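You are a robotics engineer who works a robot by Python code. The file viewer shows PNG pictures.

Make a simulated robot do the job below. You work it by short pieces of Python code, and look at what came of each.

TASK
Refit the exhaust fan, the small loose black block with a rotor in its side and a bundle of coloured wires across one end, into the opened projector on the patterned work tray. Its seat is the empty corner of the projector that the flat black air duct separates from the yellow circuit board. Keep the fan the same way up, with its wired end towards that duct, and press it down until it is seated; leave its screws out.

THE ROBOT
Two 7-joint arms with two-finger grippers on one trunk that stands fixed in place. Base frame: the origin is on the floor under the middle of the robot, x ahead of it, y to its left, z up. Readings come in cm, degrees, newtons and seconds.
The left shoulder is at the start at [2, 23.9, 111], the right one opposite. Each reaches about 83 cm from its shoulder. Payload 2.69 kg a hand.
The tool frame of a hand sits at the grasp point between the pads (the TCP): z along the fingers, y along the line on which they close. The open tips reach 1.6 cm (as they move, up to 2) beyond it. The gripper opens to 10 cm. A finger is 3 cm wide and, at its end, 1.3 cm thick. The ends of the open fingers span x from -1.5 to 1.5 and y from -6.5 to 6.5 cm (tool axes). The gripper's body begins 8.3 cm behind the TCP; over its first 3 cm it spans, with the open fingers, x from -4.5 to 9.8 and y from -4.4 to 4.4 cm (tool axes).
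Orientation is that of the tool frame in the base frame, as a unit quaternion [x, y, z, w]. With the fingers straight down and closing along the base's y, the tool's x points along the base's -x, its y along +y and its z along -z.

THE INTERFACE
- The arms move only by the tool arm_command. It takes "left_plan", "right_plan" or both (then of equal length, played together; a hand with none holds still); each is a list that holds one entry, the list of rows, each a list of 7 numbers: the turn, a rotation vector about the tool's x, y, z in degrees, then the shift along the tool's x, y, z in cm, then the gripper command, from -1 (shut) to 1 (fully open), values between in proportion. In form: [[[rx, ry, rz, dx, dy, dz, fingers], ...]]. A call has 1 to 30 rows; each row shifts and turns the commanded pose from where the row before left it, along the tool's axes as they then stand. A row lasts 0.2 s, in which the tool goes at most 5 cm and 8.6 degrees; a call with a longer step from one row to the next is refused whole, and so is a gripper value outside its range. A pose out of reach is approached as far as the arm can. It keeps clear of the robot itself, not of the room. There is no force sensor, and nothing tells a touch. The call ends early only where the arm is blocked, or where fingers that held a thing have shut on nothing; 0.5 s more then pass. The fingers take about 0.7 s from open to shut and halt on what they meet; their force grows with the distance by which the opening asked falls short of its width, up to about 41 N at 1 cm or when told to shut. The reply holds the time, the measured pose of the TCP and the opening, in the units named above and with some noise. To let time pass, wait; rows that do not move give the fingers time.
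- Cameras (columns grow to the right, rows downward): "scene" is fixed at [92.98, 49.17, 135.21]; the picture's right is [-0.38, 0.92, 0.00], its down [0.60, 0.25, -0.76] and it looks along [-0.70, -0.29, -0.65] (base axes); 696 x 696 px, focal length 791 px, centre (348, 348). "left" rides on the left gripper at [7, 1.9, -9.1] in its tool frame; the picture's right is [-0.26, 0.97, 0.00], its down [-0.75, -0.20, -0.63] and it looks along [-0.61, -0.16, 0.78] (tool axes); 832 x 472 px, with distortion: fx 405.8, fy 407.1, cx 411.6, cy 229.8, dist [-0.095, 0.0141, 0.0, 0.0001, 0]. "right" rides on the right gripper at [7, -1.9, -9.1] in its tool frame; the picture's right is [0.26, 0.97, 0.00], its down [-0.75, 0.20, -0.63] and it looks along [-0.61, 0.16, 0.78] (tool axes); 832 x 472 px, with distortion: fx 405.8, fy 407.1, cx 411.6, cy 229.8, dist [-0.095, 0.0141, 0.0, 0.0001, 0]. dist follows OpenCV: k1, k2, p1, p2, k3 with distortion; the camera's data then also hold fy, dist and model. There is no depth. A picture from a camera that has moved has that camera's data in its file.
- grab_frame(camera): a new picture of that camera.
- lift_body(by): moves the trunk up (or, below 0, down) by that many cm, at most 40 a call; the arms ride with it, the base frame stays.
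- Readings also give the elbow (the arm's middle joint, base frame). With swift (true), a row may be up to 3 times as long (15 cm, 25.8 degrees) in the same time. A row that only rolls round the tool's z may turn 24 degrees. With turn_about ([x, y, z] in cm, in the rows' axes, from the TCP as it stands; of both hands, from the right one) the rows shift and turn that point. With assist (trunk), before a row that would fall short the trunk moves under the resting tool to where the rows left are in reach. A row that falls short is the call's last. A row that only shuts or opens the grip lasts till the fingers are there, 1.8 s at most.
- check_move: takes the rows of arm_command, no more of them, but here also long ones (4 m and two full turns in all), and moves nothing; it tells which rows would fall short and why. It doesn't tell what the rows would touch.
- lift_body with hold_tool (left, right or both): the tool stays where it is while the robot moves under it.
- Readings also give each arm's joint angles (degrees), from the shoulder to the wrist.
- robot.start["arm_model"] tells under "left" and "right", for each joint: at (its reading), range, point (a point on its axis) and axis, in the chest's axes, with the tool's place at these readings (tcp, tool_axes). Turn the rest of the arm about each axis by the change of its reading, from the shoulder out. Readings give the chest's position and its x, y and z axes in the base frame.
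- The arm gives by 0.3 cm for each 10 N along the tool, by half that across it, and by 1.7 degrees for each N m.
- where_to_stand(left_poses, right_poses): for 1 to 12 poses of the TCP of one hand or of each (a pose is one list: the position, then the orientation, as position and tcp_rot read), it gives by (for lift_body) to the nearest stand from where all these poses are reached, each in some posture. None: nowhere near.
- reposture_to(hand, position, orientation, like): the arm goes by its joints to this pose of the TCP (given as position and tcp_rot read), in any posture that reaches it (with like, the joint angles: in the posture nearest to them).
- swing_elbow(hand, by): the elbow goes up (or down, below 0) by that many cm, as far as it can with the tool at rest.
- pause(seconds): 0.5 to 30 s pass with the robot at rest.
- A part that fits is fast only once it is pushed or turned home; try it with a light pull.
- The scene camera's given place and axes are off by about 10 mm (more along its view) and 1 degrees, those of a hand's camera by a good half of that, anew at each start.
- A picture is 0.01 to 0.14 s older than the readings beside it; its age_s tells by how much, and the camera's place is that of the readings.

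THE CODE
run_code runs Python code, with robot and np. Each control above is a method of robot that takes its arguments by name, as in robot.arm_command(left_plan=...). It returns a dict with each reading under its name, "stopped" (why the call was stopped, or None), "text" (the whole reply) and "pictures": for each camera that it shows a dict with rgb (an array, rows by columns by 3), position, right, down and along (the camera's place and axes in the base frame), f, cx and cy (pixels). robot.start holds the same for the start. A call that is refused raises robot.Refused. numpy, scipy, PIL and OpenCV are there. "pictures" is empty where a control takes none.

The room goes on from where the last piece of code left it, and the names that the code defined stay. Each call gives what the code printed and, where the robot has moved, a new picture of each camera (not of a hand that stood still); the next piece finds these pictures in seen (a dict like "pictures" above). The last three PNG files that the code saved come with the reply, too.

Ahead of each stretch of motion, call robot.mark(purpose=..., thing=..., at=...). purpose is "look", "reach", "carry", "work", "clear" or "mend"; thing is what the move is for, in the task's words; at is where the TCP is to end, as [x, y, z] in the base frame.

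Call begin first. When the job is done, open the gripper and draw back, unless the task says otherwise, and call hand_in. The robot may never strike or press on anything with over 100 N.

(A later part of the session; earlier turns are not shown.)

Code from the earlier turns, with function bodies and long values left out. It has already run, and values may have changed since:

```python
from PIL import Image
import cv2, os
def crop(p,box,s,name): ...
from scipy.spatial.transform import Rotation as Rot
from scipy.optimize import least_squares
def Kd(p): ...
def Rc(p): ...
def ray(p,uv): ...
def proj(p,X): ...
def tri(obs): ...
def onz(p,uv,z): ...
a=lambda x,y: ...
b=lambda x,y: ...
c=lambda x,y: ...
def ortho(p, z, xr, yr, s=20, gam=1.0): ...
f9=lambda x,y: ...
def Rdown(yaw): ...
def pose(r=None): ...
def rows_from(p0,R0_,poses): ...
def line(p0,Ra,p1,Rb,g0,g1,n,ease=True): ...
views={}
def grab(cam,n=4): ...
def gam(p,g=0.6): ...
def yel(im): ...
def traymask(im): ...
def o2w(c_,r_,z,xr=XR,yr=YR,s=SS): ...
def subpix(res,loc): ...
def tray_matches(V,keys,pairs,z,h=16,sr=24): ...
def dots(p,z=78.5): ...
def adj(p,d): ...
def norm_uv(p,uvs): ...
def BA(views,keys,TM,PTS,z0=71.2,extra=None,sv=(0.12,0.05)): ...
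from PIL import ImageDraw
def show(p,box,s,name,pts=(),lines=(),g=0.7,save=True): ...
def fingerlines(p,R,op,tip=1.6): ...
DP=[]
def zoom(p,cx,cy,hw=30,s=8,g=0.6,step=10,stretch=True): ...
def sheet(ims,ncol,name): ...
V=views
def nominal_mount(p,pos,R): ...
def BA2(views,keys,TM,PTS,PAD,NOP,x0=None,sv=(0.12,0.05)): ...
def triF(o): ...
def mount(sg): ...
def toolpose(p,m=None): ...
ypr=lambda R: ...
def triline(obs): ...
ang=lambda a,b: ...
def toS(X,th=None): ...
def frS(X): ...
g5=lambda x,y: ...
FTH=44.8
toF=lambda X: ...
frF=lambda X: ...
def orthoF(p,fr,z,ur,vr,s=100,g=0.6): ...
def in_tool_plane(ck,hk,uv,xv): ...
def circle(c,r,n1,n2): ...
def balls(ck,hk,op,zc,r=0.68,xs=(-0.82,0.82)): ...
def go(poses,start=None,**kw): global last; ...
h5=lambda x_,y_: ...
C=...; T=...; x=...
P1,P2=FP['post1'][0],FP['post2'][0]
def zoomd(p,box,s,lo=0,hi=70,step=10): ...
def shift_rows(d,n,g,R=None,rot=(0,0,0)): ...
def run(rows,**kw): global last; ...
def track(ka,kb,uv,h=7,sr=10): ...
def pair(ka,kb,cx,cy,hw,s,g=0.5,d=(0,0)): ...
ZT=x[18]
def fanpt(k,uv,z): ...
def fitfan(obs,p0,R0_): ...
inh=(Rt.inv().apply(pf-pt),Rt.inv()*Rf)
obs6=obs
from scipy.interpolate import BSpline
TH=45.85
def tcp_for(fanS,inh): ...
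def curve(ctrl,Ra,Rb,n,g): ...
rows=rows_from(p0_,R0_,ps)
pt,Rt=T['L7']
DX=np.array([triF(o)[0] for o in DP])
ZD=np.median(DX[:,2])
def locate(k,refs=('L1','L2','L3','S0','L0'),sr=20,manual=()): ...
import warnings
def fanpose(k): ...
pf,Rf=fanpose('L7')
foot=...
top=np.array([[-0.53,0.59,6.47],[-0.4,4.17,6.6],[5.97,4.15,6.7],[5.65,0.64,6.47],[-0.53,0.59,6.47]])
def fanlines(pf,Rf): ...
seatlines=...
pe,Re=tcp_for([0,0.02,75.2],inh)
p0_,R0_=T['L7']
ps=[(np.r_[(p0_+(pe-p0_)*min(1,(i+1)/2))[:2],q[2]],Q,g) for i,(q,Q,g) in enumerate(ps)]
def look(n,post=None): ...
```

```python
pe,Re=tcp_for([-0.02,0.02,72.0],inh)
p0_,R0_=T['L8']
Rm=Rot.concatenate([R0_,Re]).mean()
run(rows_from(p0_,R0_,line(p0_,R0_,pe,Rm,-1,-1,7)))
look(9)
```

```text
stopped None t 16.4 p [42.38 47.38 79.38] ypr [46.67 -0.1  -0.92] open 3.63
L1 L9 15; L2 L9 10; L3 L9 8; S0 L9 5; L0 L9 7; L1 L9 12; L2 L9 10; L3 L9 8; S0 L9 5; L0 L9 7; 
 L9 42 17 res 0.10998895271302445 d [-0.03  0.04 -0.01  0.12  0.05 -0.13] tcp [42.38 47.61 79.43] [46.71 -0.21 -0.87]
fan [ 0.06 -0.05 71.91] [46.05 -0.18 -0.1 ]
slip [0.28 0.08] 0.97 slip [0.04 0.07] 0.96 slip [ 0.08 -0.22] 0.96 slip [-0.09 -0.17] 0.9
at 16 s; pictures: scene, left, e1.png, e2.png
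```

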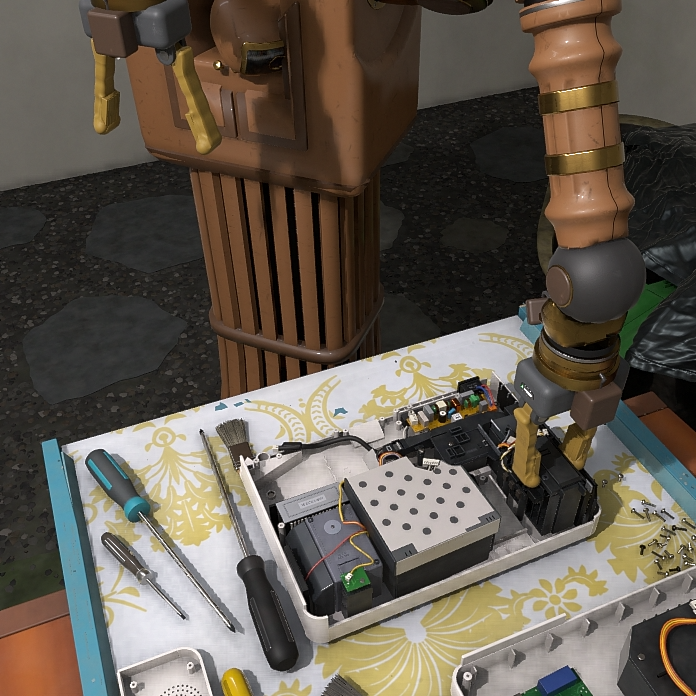

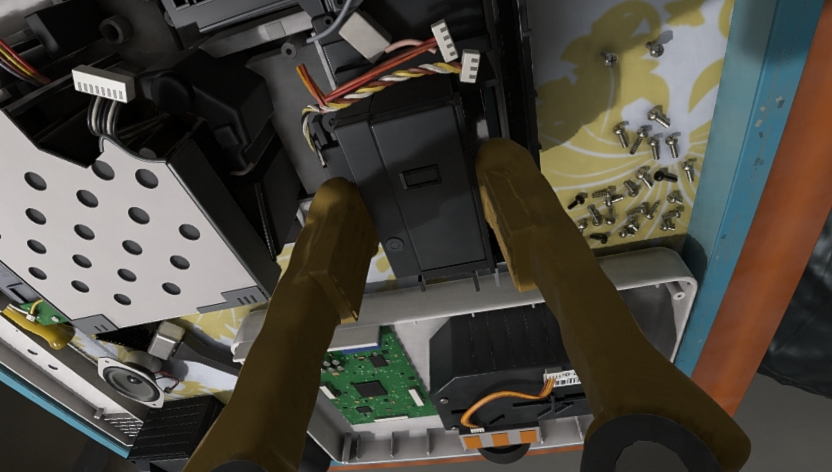

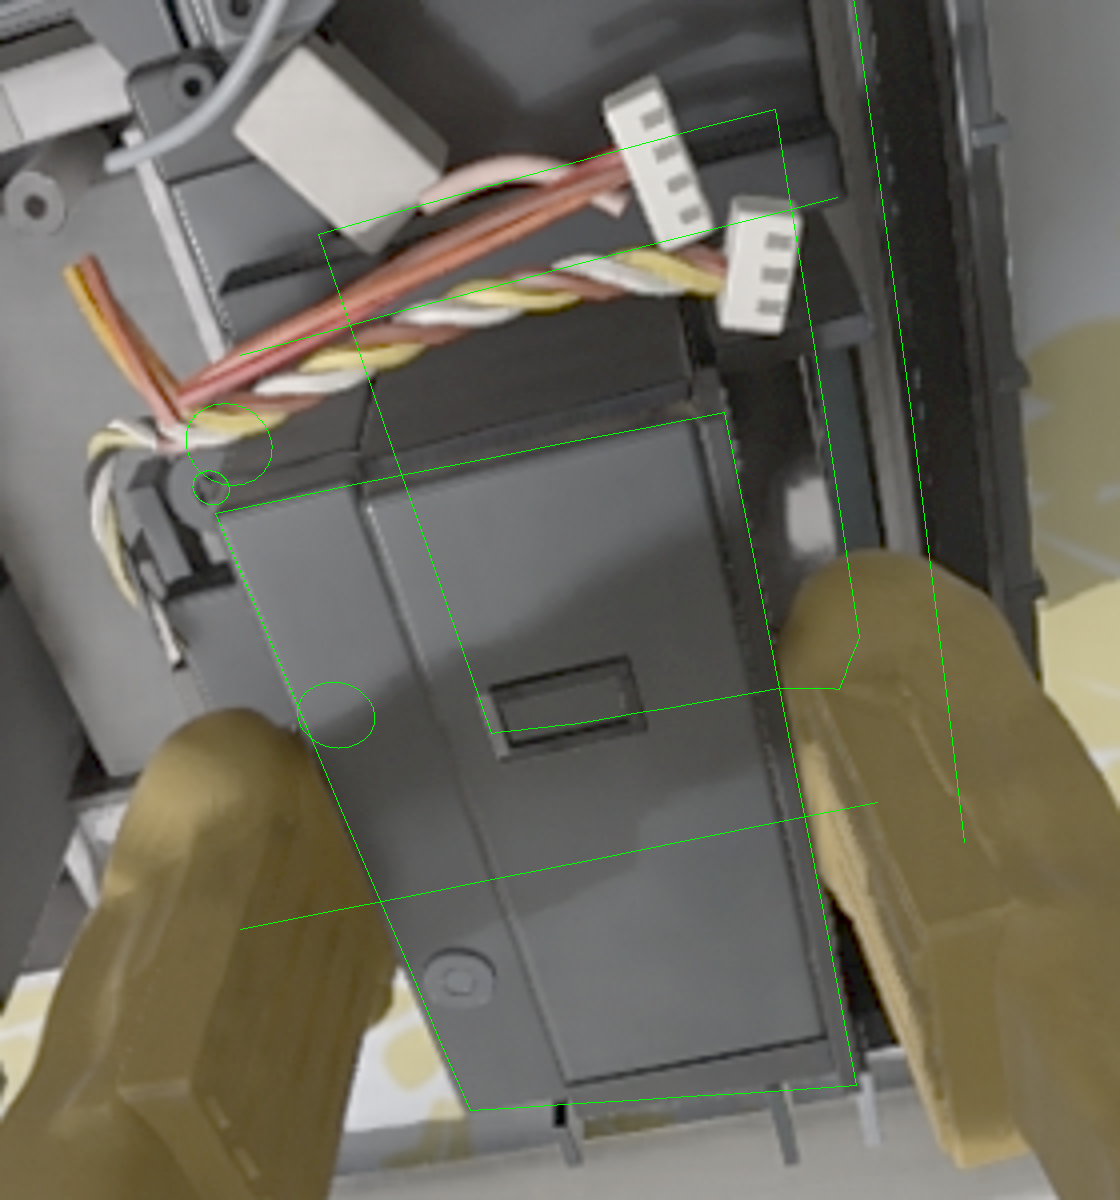

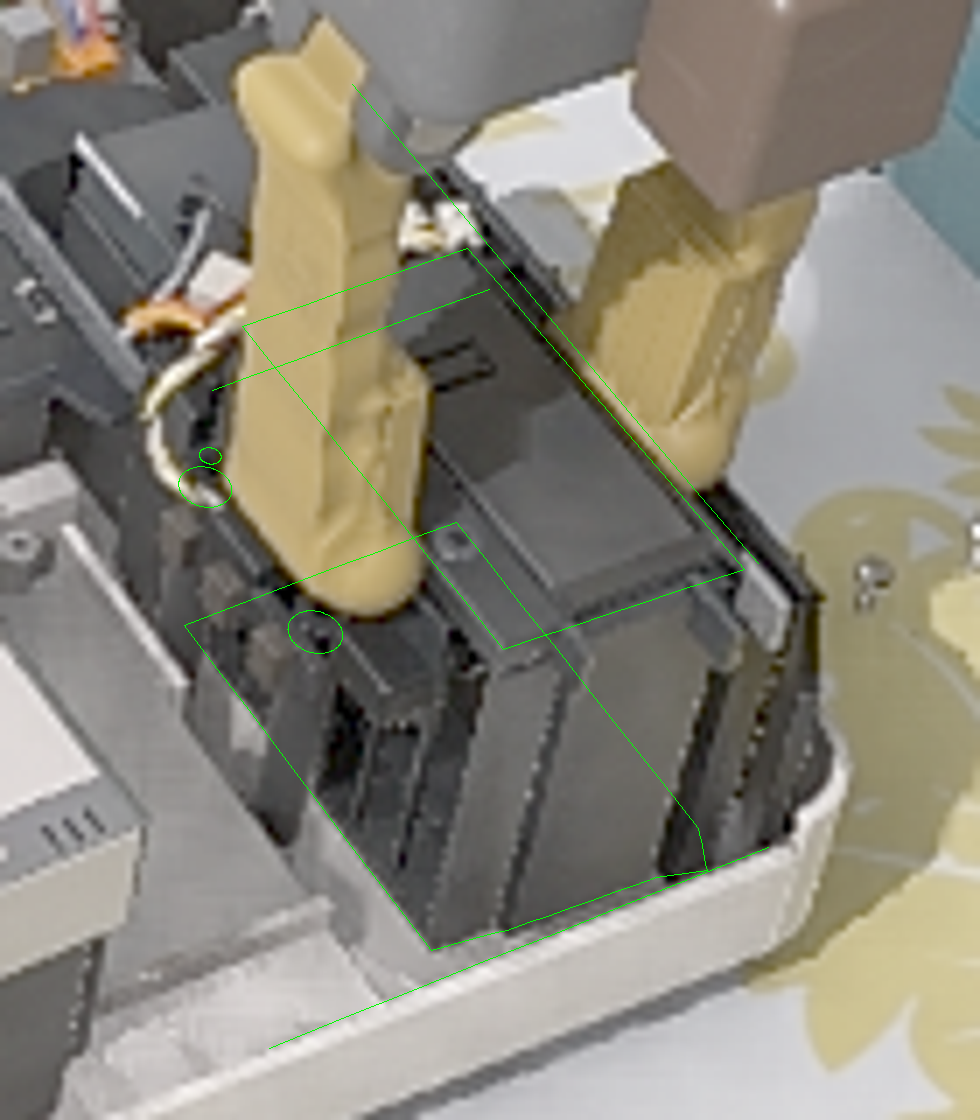

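```python
pe,Re=tcp_for([0,0,71.35],inh)
robot.mark(purpose='work',thing='exhaust fan',at=[float(t) for t in pe])
dS=lambda d:Rot.from_euler('z',TH,degrees=True).apply(d)
run(shift_rows(dS([-0.04,0.04,-0.5]),2,-1)+shift_rows([0,0,-0.8],4,-1)+shift_rows([0,0,0],1,-1))
look(10)
```

```text
stopped None t 18.1 p [42.35 47.42 79.33] ypr [46.52  0.   -1.74] open 3.63
L1 L10 16; L2 L10 9; L3 L10 8; S0 L10 4; L0 L10 7; L1 L10 12; L2 L10 10; L3 L10 8; S0 L10 5; L0 L10 7; 
 L10 42 17 res 0.1148884158894532 d [ 0.    0.07  0.03  0.02  0.11 -0.02] tcp [42.35 47.64 79.38] [46.53 -0.17 -1.66]
fan [ 0.05 -0.11 71.9 ] [45.88 -0.15 -0.89]
slip [0.37 0.19] 0.95 slip [0.02 0.23] 0.93 slip [ 0.3  -0.26] 0.95 slip [-0.26  0.18] 0.9
at 18 s; pictures: scene, e1.png, e2.png
```

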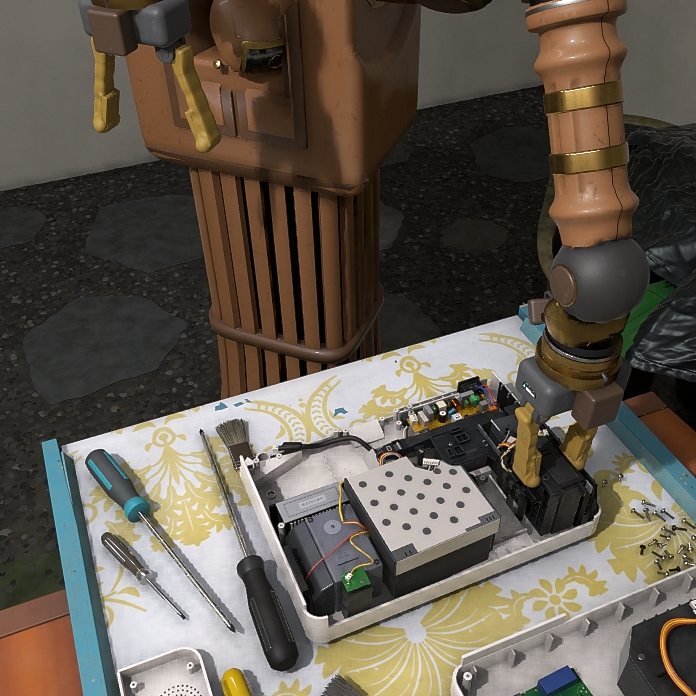

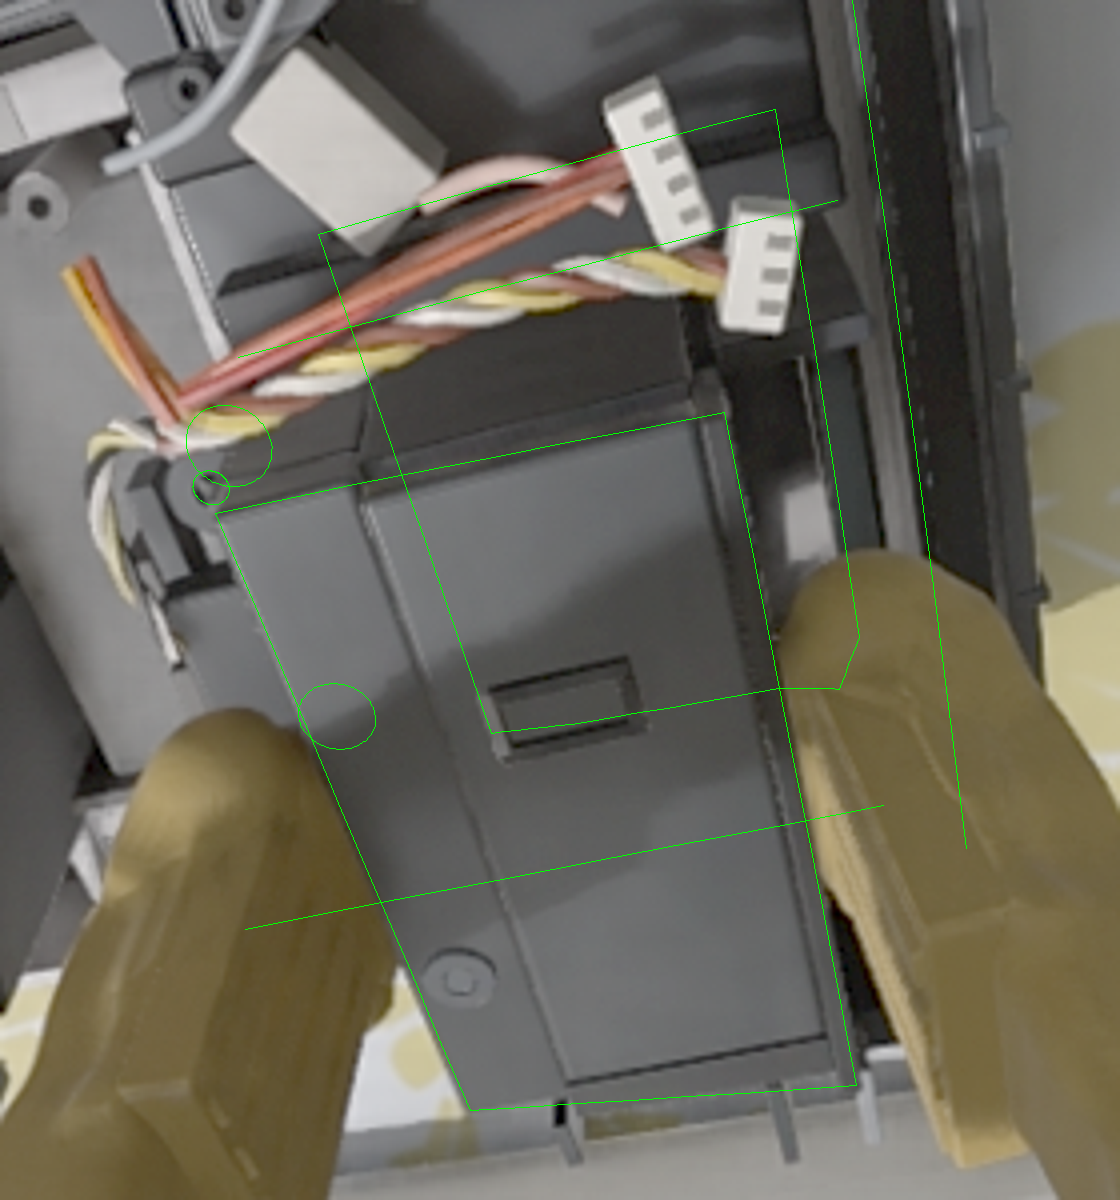

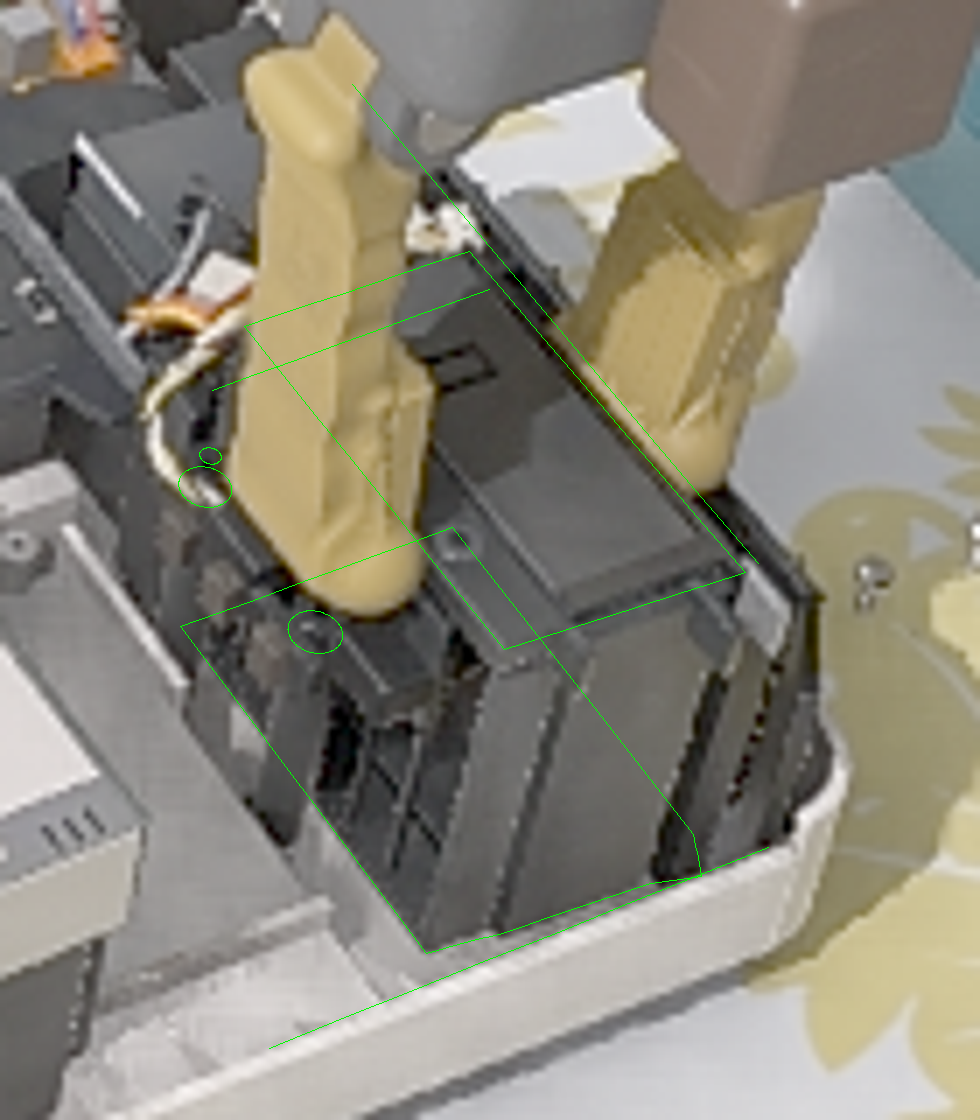

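```python
ims=[]
for z in(71.0,71.4,71.8):
    ims+=[orthoF(C[k],frS,z,(-2,7.5),(-1,6.5),50,0.9) for k in('S0','L0','R0')]
sheet(ims,3,'e1.png')
def patch(k,z,ur,vr,s=30):
    us=np.arange(*ur,1/s);vs=np.arange(*vr,1/s);Vv,U=np.meshgrid(vs,us);uv=proj(C[k],frS(np.c_[U.ravel(),Vv.ravel(),np.full(U.size,z)])).astype(np.float32)
    return cv2.remap(views[k]['rgb'].astype(np.float32).mean(-1),uv[:,0].reshape(U.shape),uv[:,1].reshape(U.shape),cv2.INTER_CUBIC)
for z in np.arange(70.8,72.1,0.1):
    print(round(z,1),round(np.corrcoef(patch('S0',z,(0.4,3.2),(1.8,4.6)).ravel(),patch('L0',z,(0.4,3.2),(1.8,4.6)).ravel())[0,1],3),end='; ')
S10=grab('scene',12)
sheet([zoomd(V['S7'],(500,405,560,475),11,hi=90),zoomd(V['S8'],(496,428,556,498),11,hi=90),zoomd(S10,(492,452,552,522),11,hi=90),zoomd(V['S0'],(498,340,558,410),11,hi=90)],2,'e2.png')
```

```text
70.8 0.16; 70.9 0.228; 71.0 0.298; 71.1 0.368; 71.2 0.441; 71.3 0.509; 71.4 0.548; 71.5 0.54; 71.6 0.494; 71.7 0.429; 71.8 0.359; 71.9 0.287; 72.0 0.203;
at 18 s; pictures: e1.png, e2.png
```

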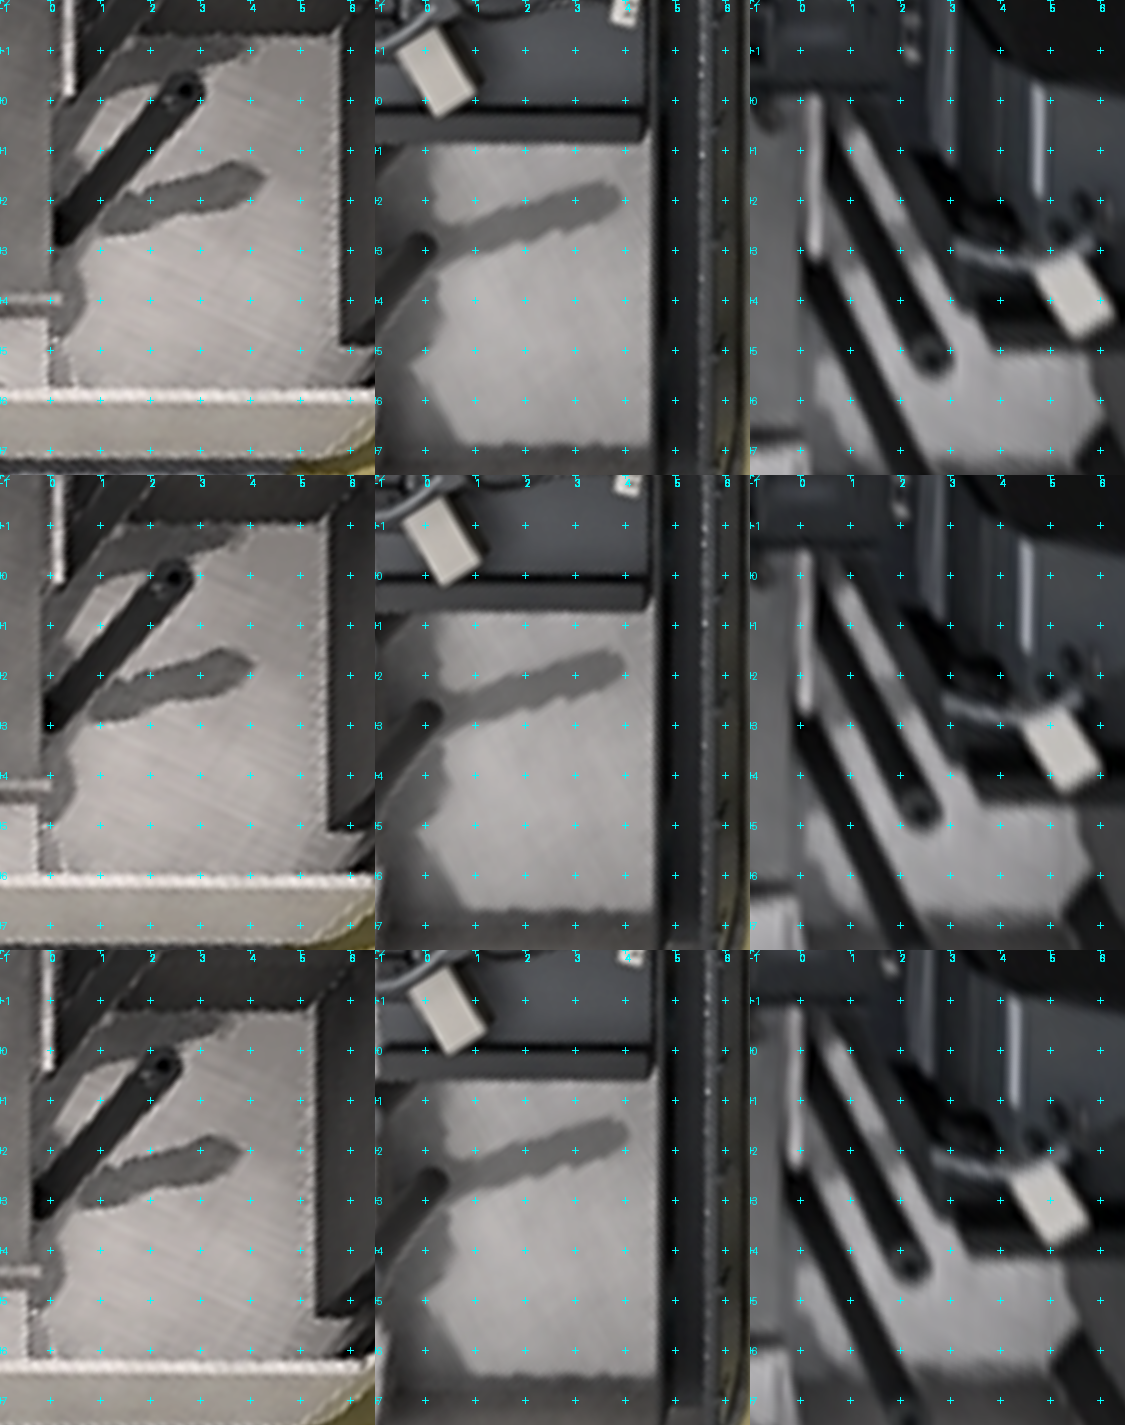

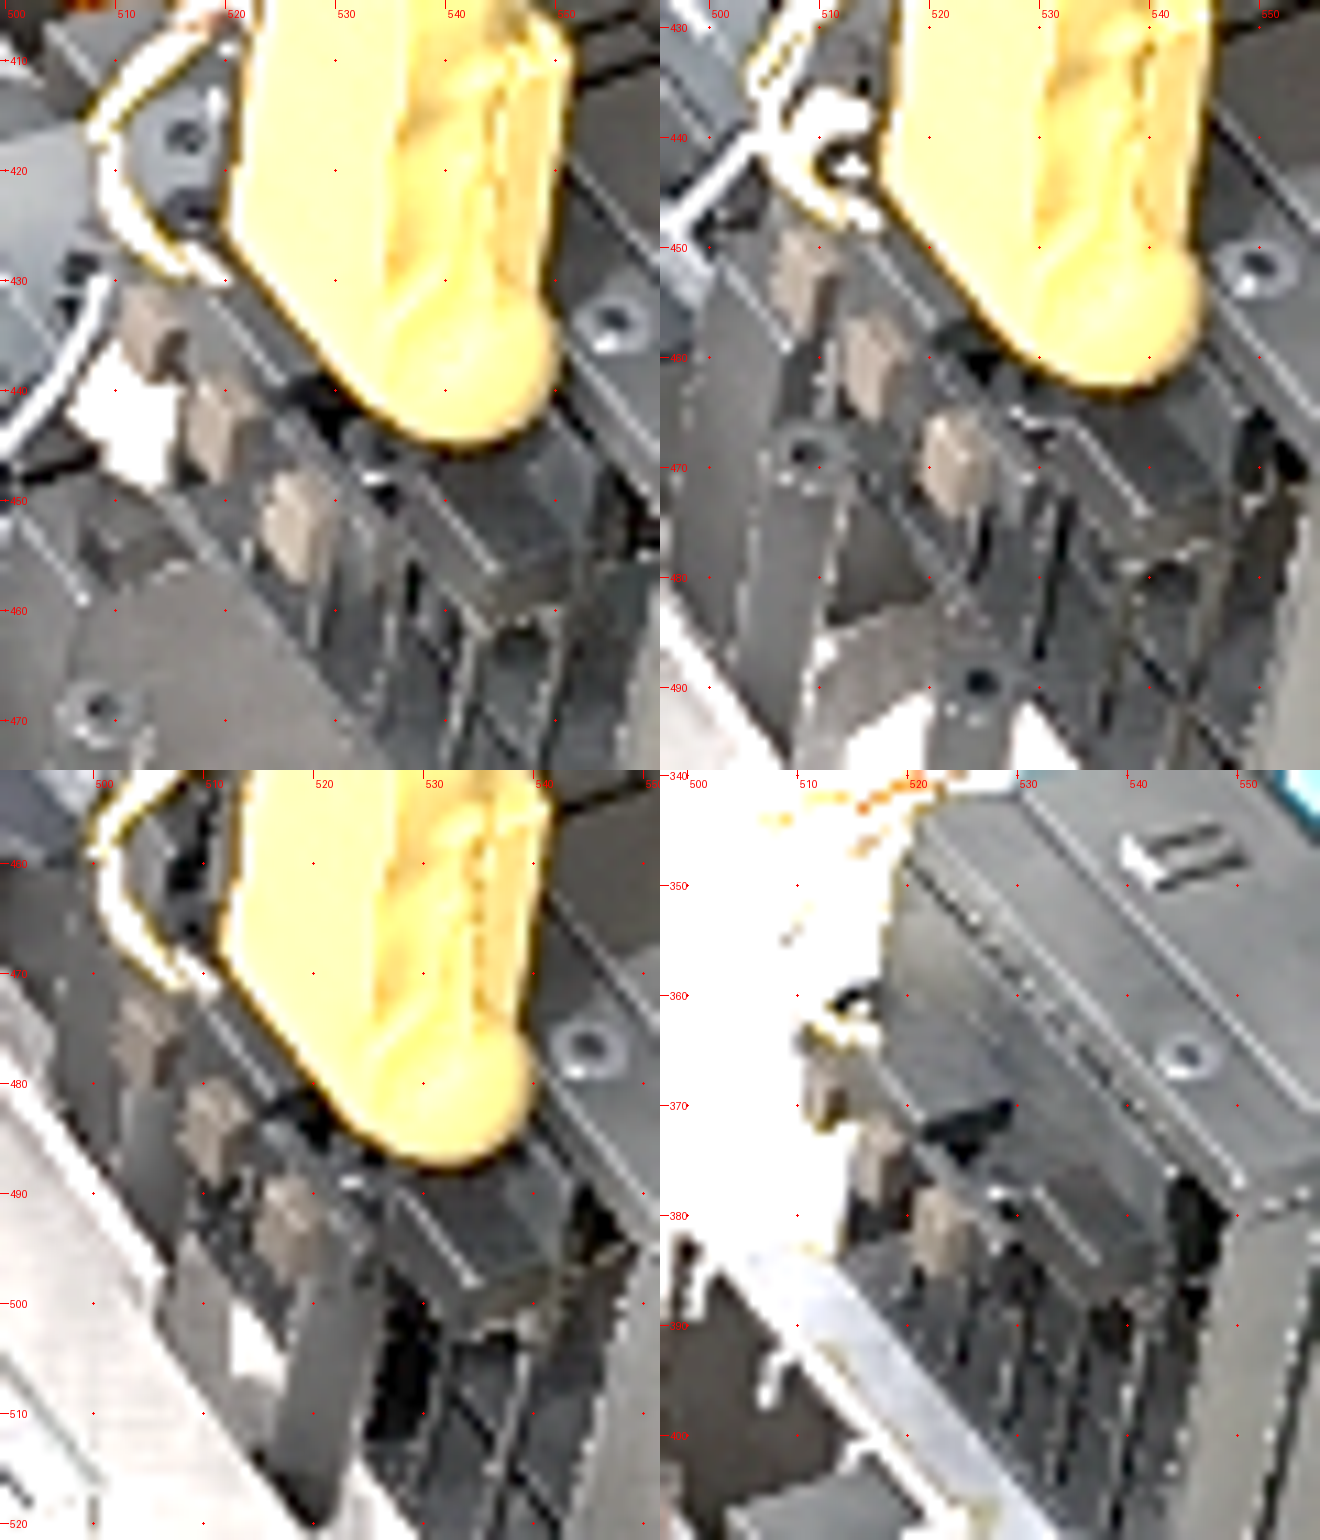

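```python
def cam_in_fan(k,pf,Rf):
    q=dict(C[k]);q['position']=Rf.inv().apply(C[k]['position']-pf)
    for a_ in('right','down','along'): q[a_]=Rf.inv().apply(C[k][a_])
    return q
rest=(frF([0,0,ZT]),Rot.from_euler('z',FTH,degrees=True))
CF={k:cam_in_fan(k,*rest) for k in('L1','L2','L3','L4','S0','R0')}
for n in(7,8,9,10): CF[f'S{n}']=cam_in_fan(f'S{n}',*fanpose(f'L{n}'));CF[f'L{n}']=cam_in_fan(f'L{n}',*fanpose(f'L{n}'))
print('lug1',tri([(CF['S8'],(512.7,442.7)),(CF['L2'],(346,60.7)),(CF['L4'],(327,127.5))]))
def uline(obs):
    A=[];b_=[]
    for k,uv in obs:
        o,v=ray(CF[k],uv);n=np.array([v[2],-v[1]]);n/=np.linalg.norm(n);A.append(n);b_.append(n@o[1:])
    s=np.linalg.lstsq(np.array(A),np.array(b_),rcond=None)[0];return s,np.array(A)@s-b_
print('plate top',uline([('L1',(405.7,1.5)),('L1',(432,40)),('L2',(357,86)),('L2',(361,96.5)),('S0',(526.5,355.5)),('S0',(533,363))]))
print('frame top',uline([('L1',(408.5,0)),('L1',(451,64)),('L2',(350,61)),('L2',(375,130)),('S0',(524,346)),('S0',(550,376))]))
print('bridge edge',uline([('L1',(391,9)),('L1',(399,20.5)),('L2',(345,100)),('S7',(522,436)),('S8',(517.5,453.5))]))
print('tab edge',uline([('L1',(420.5,42)),('L1',(428,52)),('S7',(541,452)),('S8',(537,471.5)),('S0',(535,381.5))]))
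def orthoV(p,v,ur=(-1.5,6.5),hr=(7,-0.3),s=80,hi=100):
    us=np.arange(*ur,1/s);hs=np.arange(*hr,-1/s);U,H=np.meshgrid(us,hs);uv=proj(p,np.c_[U.ravel(),np.full(U.size,v),H.ravel()]).astype(np.float32)
    A=cv2.remap(p['rgb'],uv[:,0].reshape(U.shape),uv[:,1].reshape(U.shape),cv2.INTER_CUBIC).astype(float)
    im=Image.fromarray((np.clip(A/hi,0,1)**0.7*255).astype(np.uint8));d=ImageDraw.Draw(im)
    for u in range(-1,7):
        for h in range(0,8):
            X,Y=(u-ur[0])*s,(hr[0]-h)*s;d.line([X-3,Y,X+3,Y],fill=(255,0,0));d.line([X,Y-3,X,Y+3],fill=(255,0,0));d.text((X,2),str(u),fill=(255,0,0));d.text((2,Y),str(h),fill=(255,0,0))
    return im
sheet([orthoV(CF[k],0.45) for k in('S0','S7','S8','R0')],2,'e1.png')
sheet([orthoV(CF[k],-0.73) for k in('S0','S7','S8','R0')],2,'e2.png')
sheet([orthoF(CF[k],lambda X:X,4.55,(-1,5),(-1.5,1.5),150,0.5) for k in('L1','L2','L3','L9')],4,'e3.png')
```

```text
lug1 (array([ 0.06, -0.06,  4.42]), [array([0.3, 0. ]), array([-0.3,  0.4]), array([-0.5, -0.9])])
plate top (array([0.42, 6.04]), array([-0.01,  0.02, -0.01, -0.  ,  0.  , -0.  ]))
frame top (array([0.63, 6.56]), array([ 0.01,  0.02, -0.01, -0.01,  0.02, -0.02]))
bridge edge (array([-0.67,  4.83]), array([ 0.01,  0.01, -0.01, -0.01,  0.01]))
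tab edge (array([-0.3 ,  4.99]), array([-0.02,  0.02,  0.01, -0.03,  0.02]))
at 18 s; pictures: e1.png, e2.png, e3.png
```

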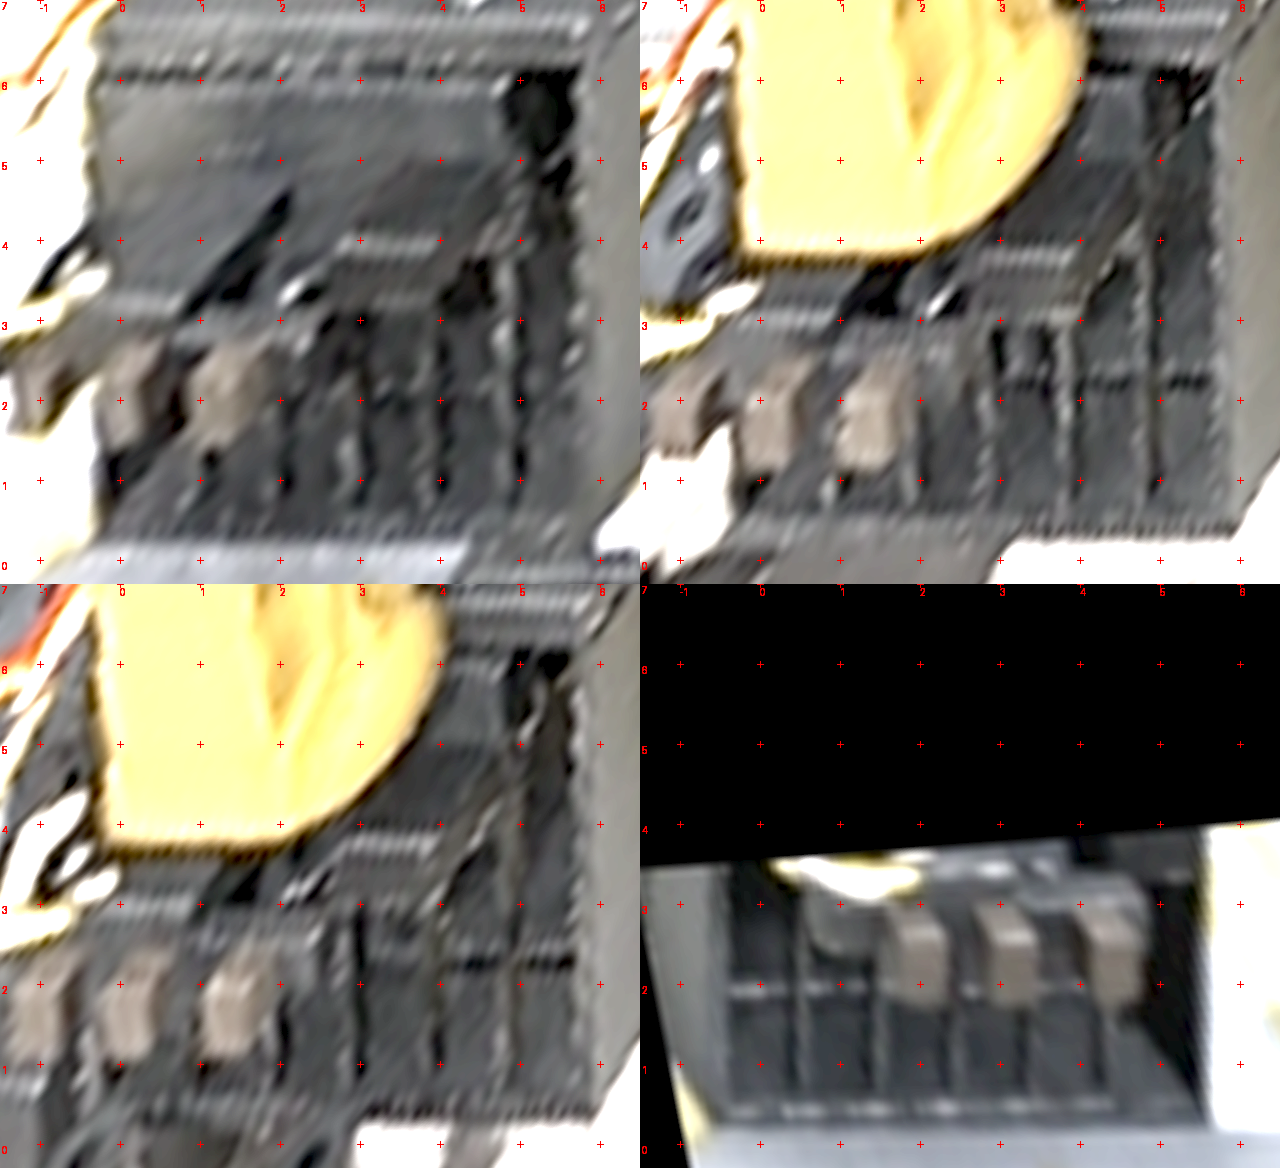

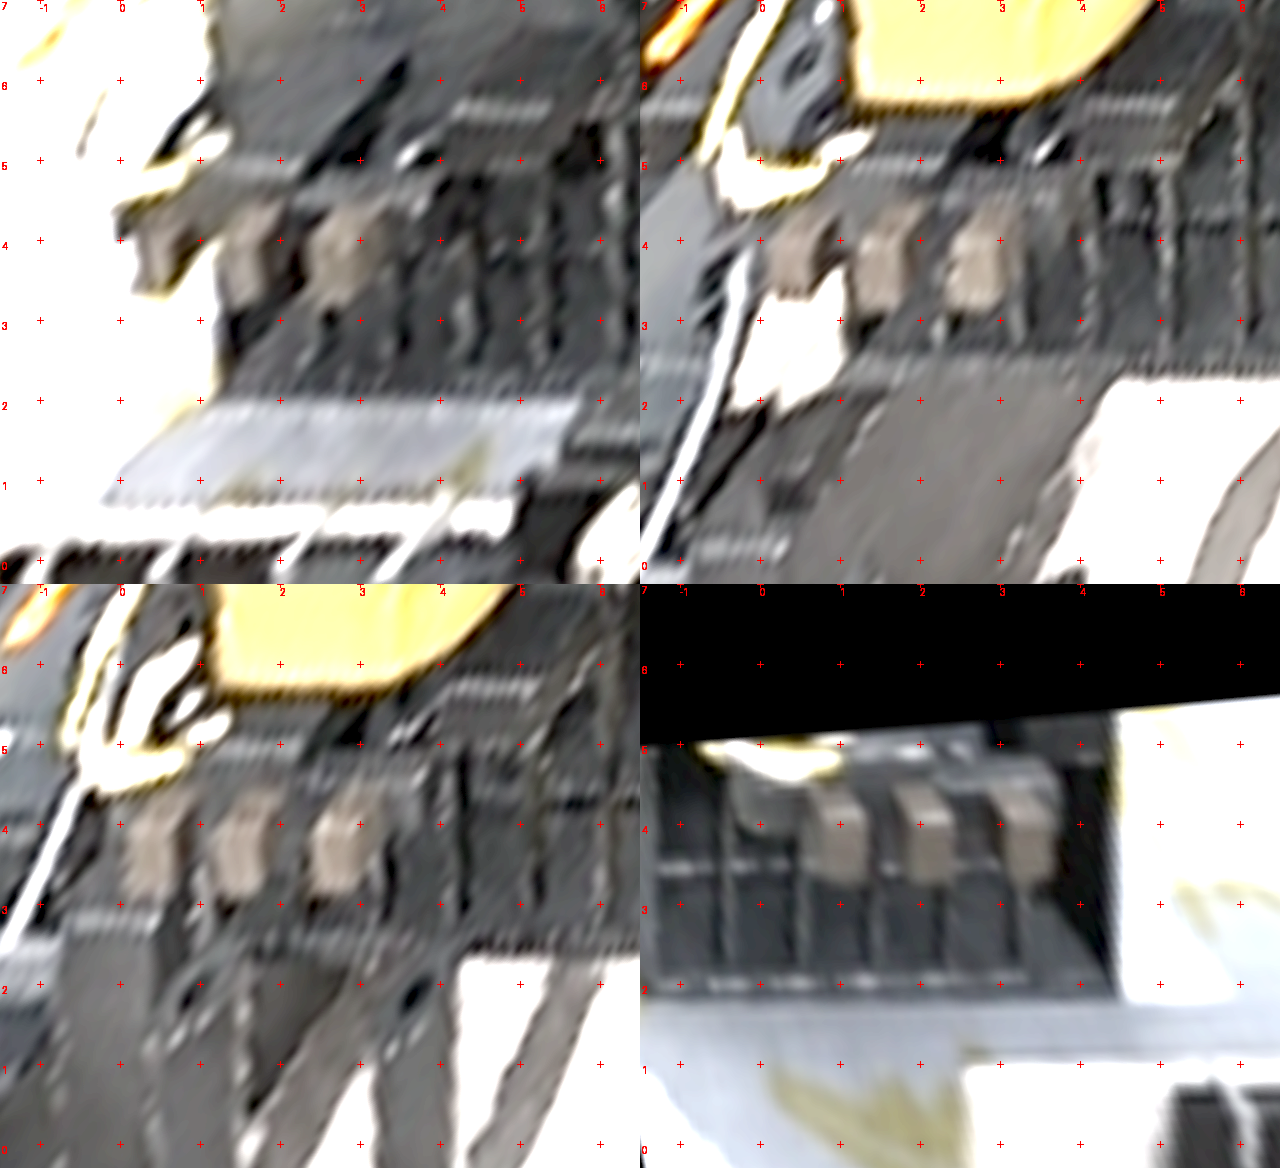

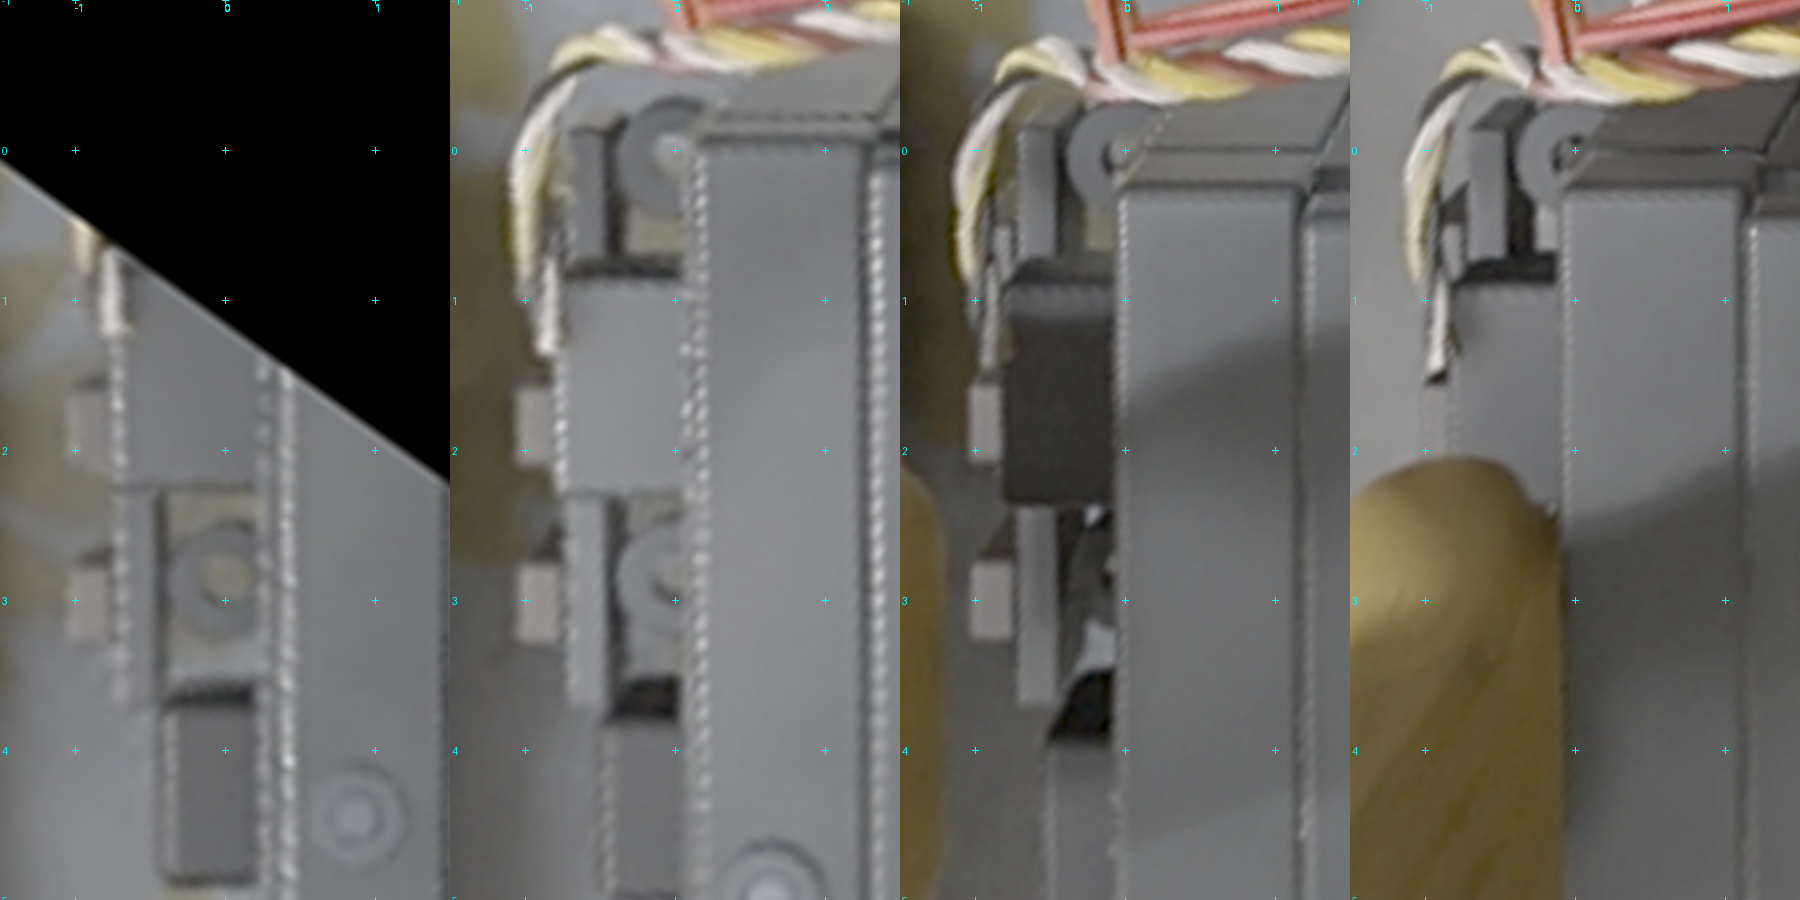

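```python
Lb=grab('left',16);Cb=dict(C['L10']);Cb['rgb']=Lb['rgb']
def bright(p,hi=110):
    q=dict(p);q['rgb']=np.clip(p['rgb'].astype(float)*255/hi,0,255).astype(np.uint8);return q
ims=[orthoF(bright(c_),frS,P1[2],(-1.2,1.2),(-1.2,1.2),200,0.7) for c_ in(C['L7'],C['L8'],C['L9'],Cb)]
ims+=[orthoF(bright(c_),frS,71.9+4.5,(-1.2,1.2),(-1.2,1.2),200,0.7) for c_ in(C['L9'],Cb)]
for im in ims:
    d=ImageDraw.Draw(im);d.ellipse([240-74,240-74,240+74,240+74],outline=(255,0,0))
sheet(ims,3,'e1.png')
# small boss next to the duct as a local reference
boss={'L7':(280+154/4-.5,67/4-.5),'L8':(280+112/4-.5,131/4-.5),'L9':(280+35/4-.5,205/4-.5),'L10':(280+38/4-.5,206/4-.5),'L1':(340+131/4-.5,824/4-.5),'S0':(470+91/7-.5,420+404/7-.5)}
X,r=triF(boss);print(toS(X),r)
for n in(9,10):
    pf,Rf=fanpose(f'L{n}');print(toS(pf+Rf.apply([[0,0,3.88],[2.83,0,3.88]])))
print('pink',tri([(CF['L3'],h5(541,170)),(CF['L2'],g5(415,33))]),tri([(CF['L3'],h5(790,168)),(CF['L2'],g5(570,30))]))
```

```text
[-1.83 -1.66 73.33] [array([ 0.2, -0. ]), array([ 0.1, -0.1]), array([ 0.3, -0.1]), array([ 0.5, -0.3]), array([0. , 0.4]), array([-0.4, -0. ])]
[[ 0.04 -0.05 75.79]
 [ 2.87 -0.04 75.8 ]]
[[ 0.04 -0.05 75.78]
 [ 2.87 -0.05 75.78]]
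pink (array([-1.98,  2.51,  5.69]), [array([ 0.6, -0.1]), array([-0.4,  0. ])]) (array([-1.68,  3.79,  5.88]), [array([-0.2,  0.1]), array([ 0.1, -0.1])])
at 18 s; pictures: e1.png
```

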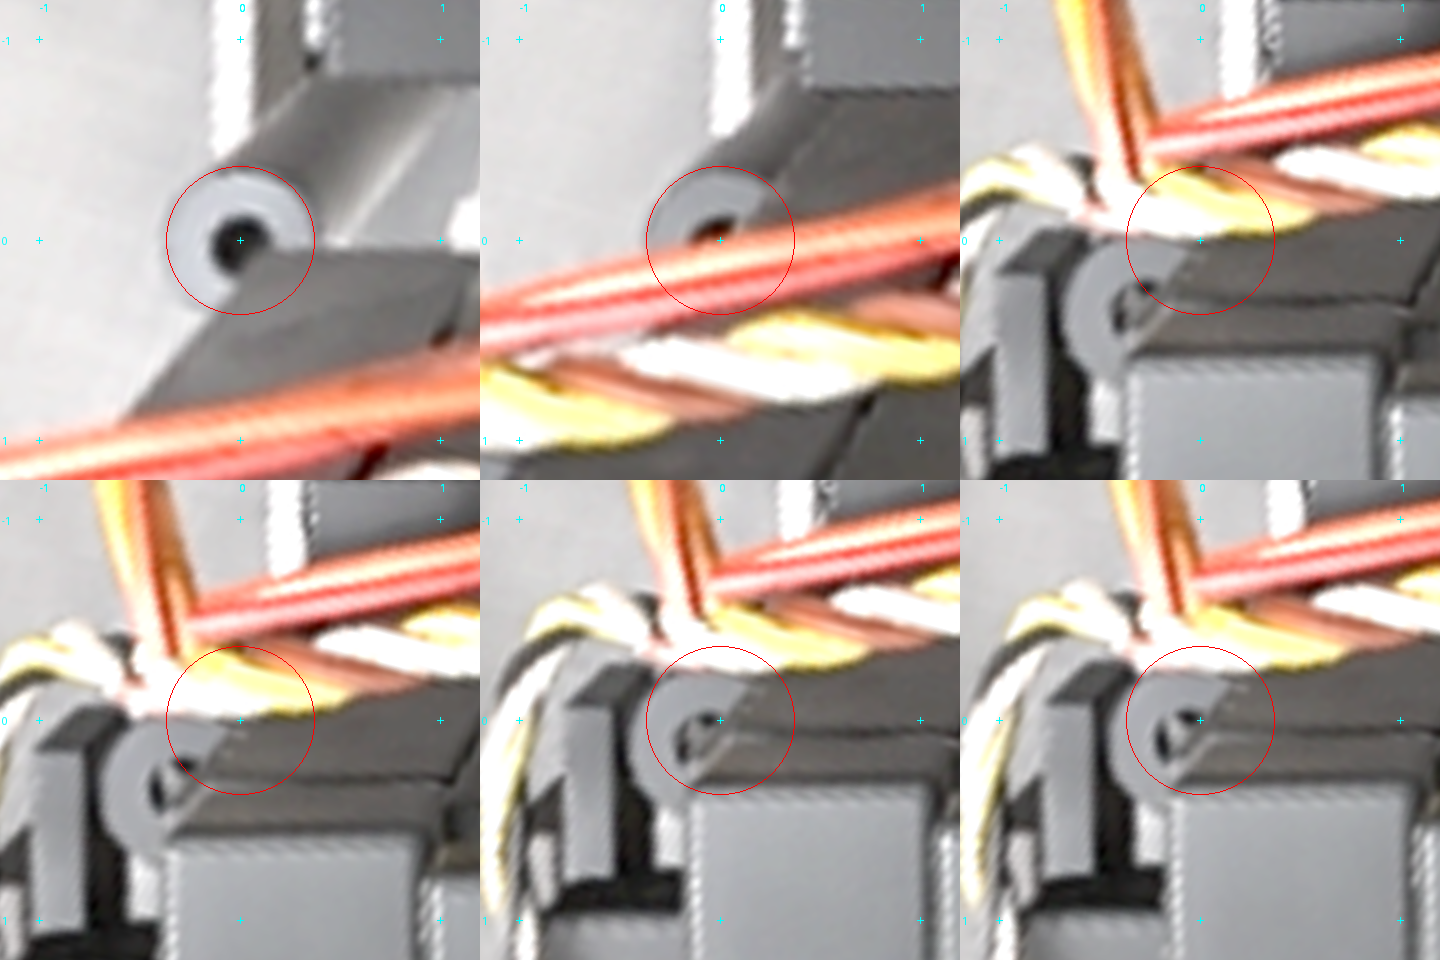

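```python
robot.mark(purpose='work',thing='exhaust fan',at=[float(t) for t in pe])
run(shift_rows([0,0,1.08],3,-1)+shift_rows(dS([-0.03,0.14,0]),3,-1))
look(11)
def lugs(n):
    pf,Rf=fanpose(f'L{n}');print('\nlugs',toS(pf+Rf.apply([[0.03,-0.01,4.35],[2.86,0,4.35]])).round(2).tolist(),'tcp',toS(T[f'L{n}'][0]))
lugs(9);lugs(10);lugs(11)
```

```text
stopped None t 19.3 p [42.4  47.39 79.36] ypr [46.56  0.05 -0.98] open 3.63
L1 L11 16; L2 L11 10; L3 L11 9; S0 L11 5; L0 L11 7; L1 L11 12; L2 L11 10; L3 L11 8; S0 L11 5; L0 L11 7; 
 L11 42 17 res 0.10939884413210166 d [-0.07  0.02  0.03 -0.    0.04 -0.02] tcp [42.4  47.62 79.41] [46.56 -0.03 -1.09]
fan [ 0.04 -0.08 71.91] [45.91 -0.   -0.32]
slip [0.34 0.2 ] 0.96 slip [-0.05  0.2 ] 0.93 slip [ 0.22 -0.26] 0.95 slip [-0.28  0.12] 0.9 
lugs [[0.07, -0.06, 76.26], [2.9, -0.04, 76.27]] tcp [ 2.72  2.35 79.43]

lugs [[0.07, -0.05, 76.25], [2.9, -0.04, 76.25]] tcp [ 2.72  2.39 79.38]

lugs [[0.07, -0.07, 76.26], [2.9, -0.05, 76.26]] tcp [ 2.74  2.34 79.41]
at 19 s; pictures: scene, e1.png, e2.png
```

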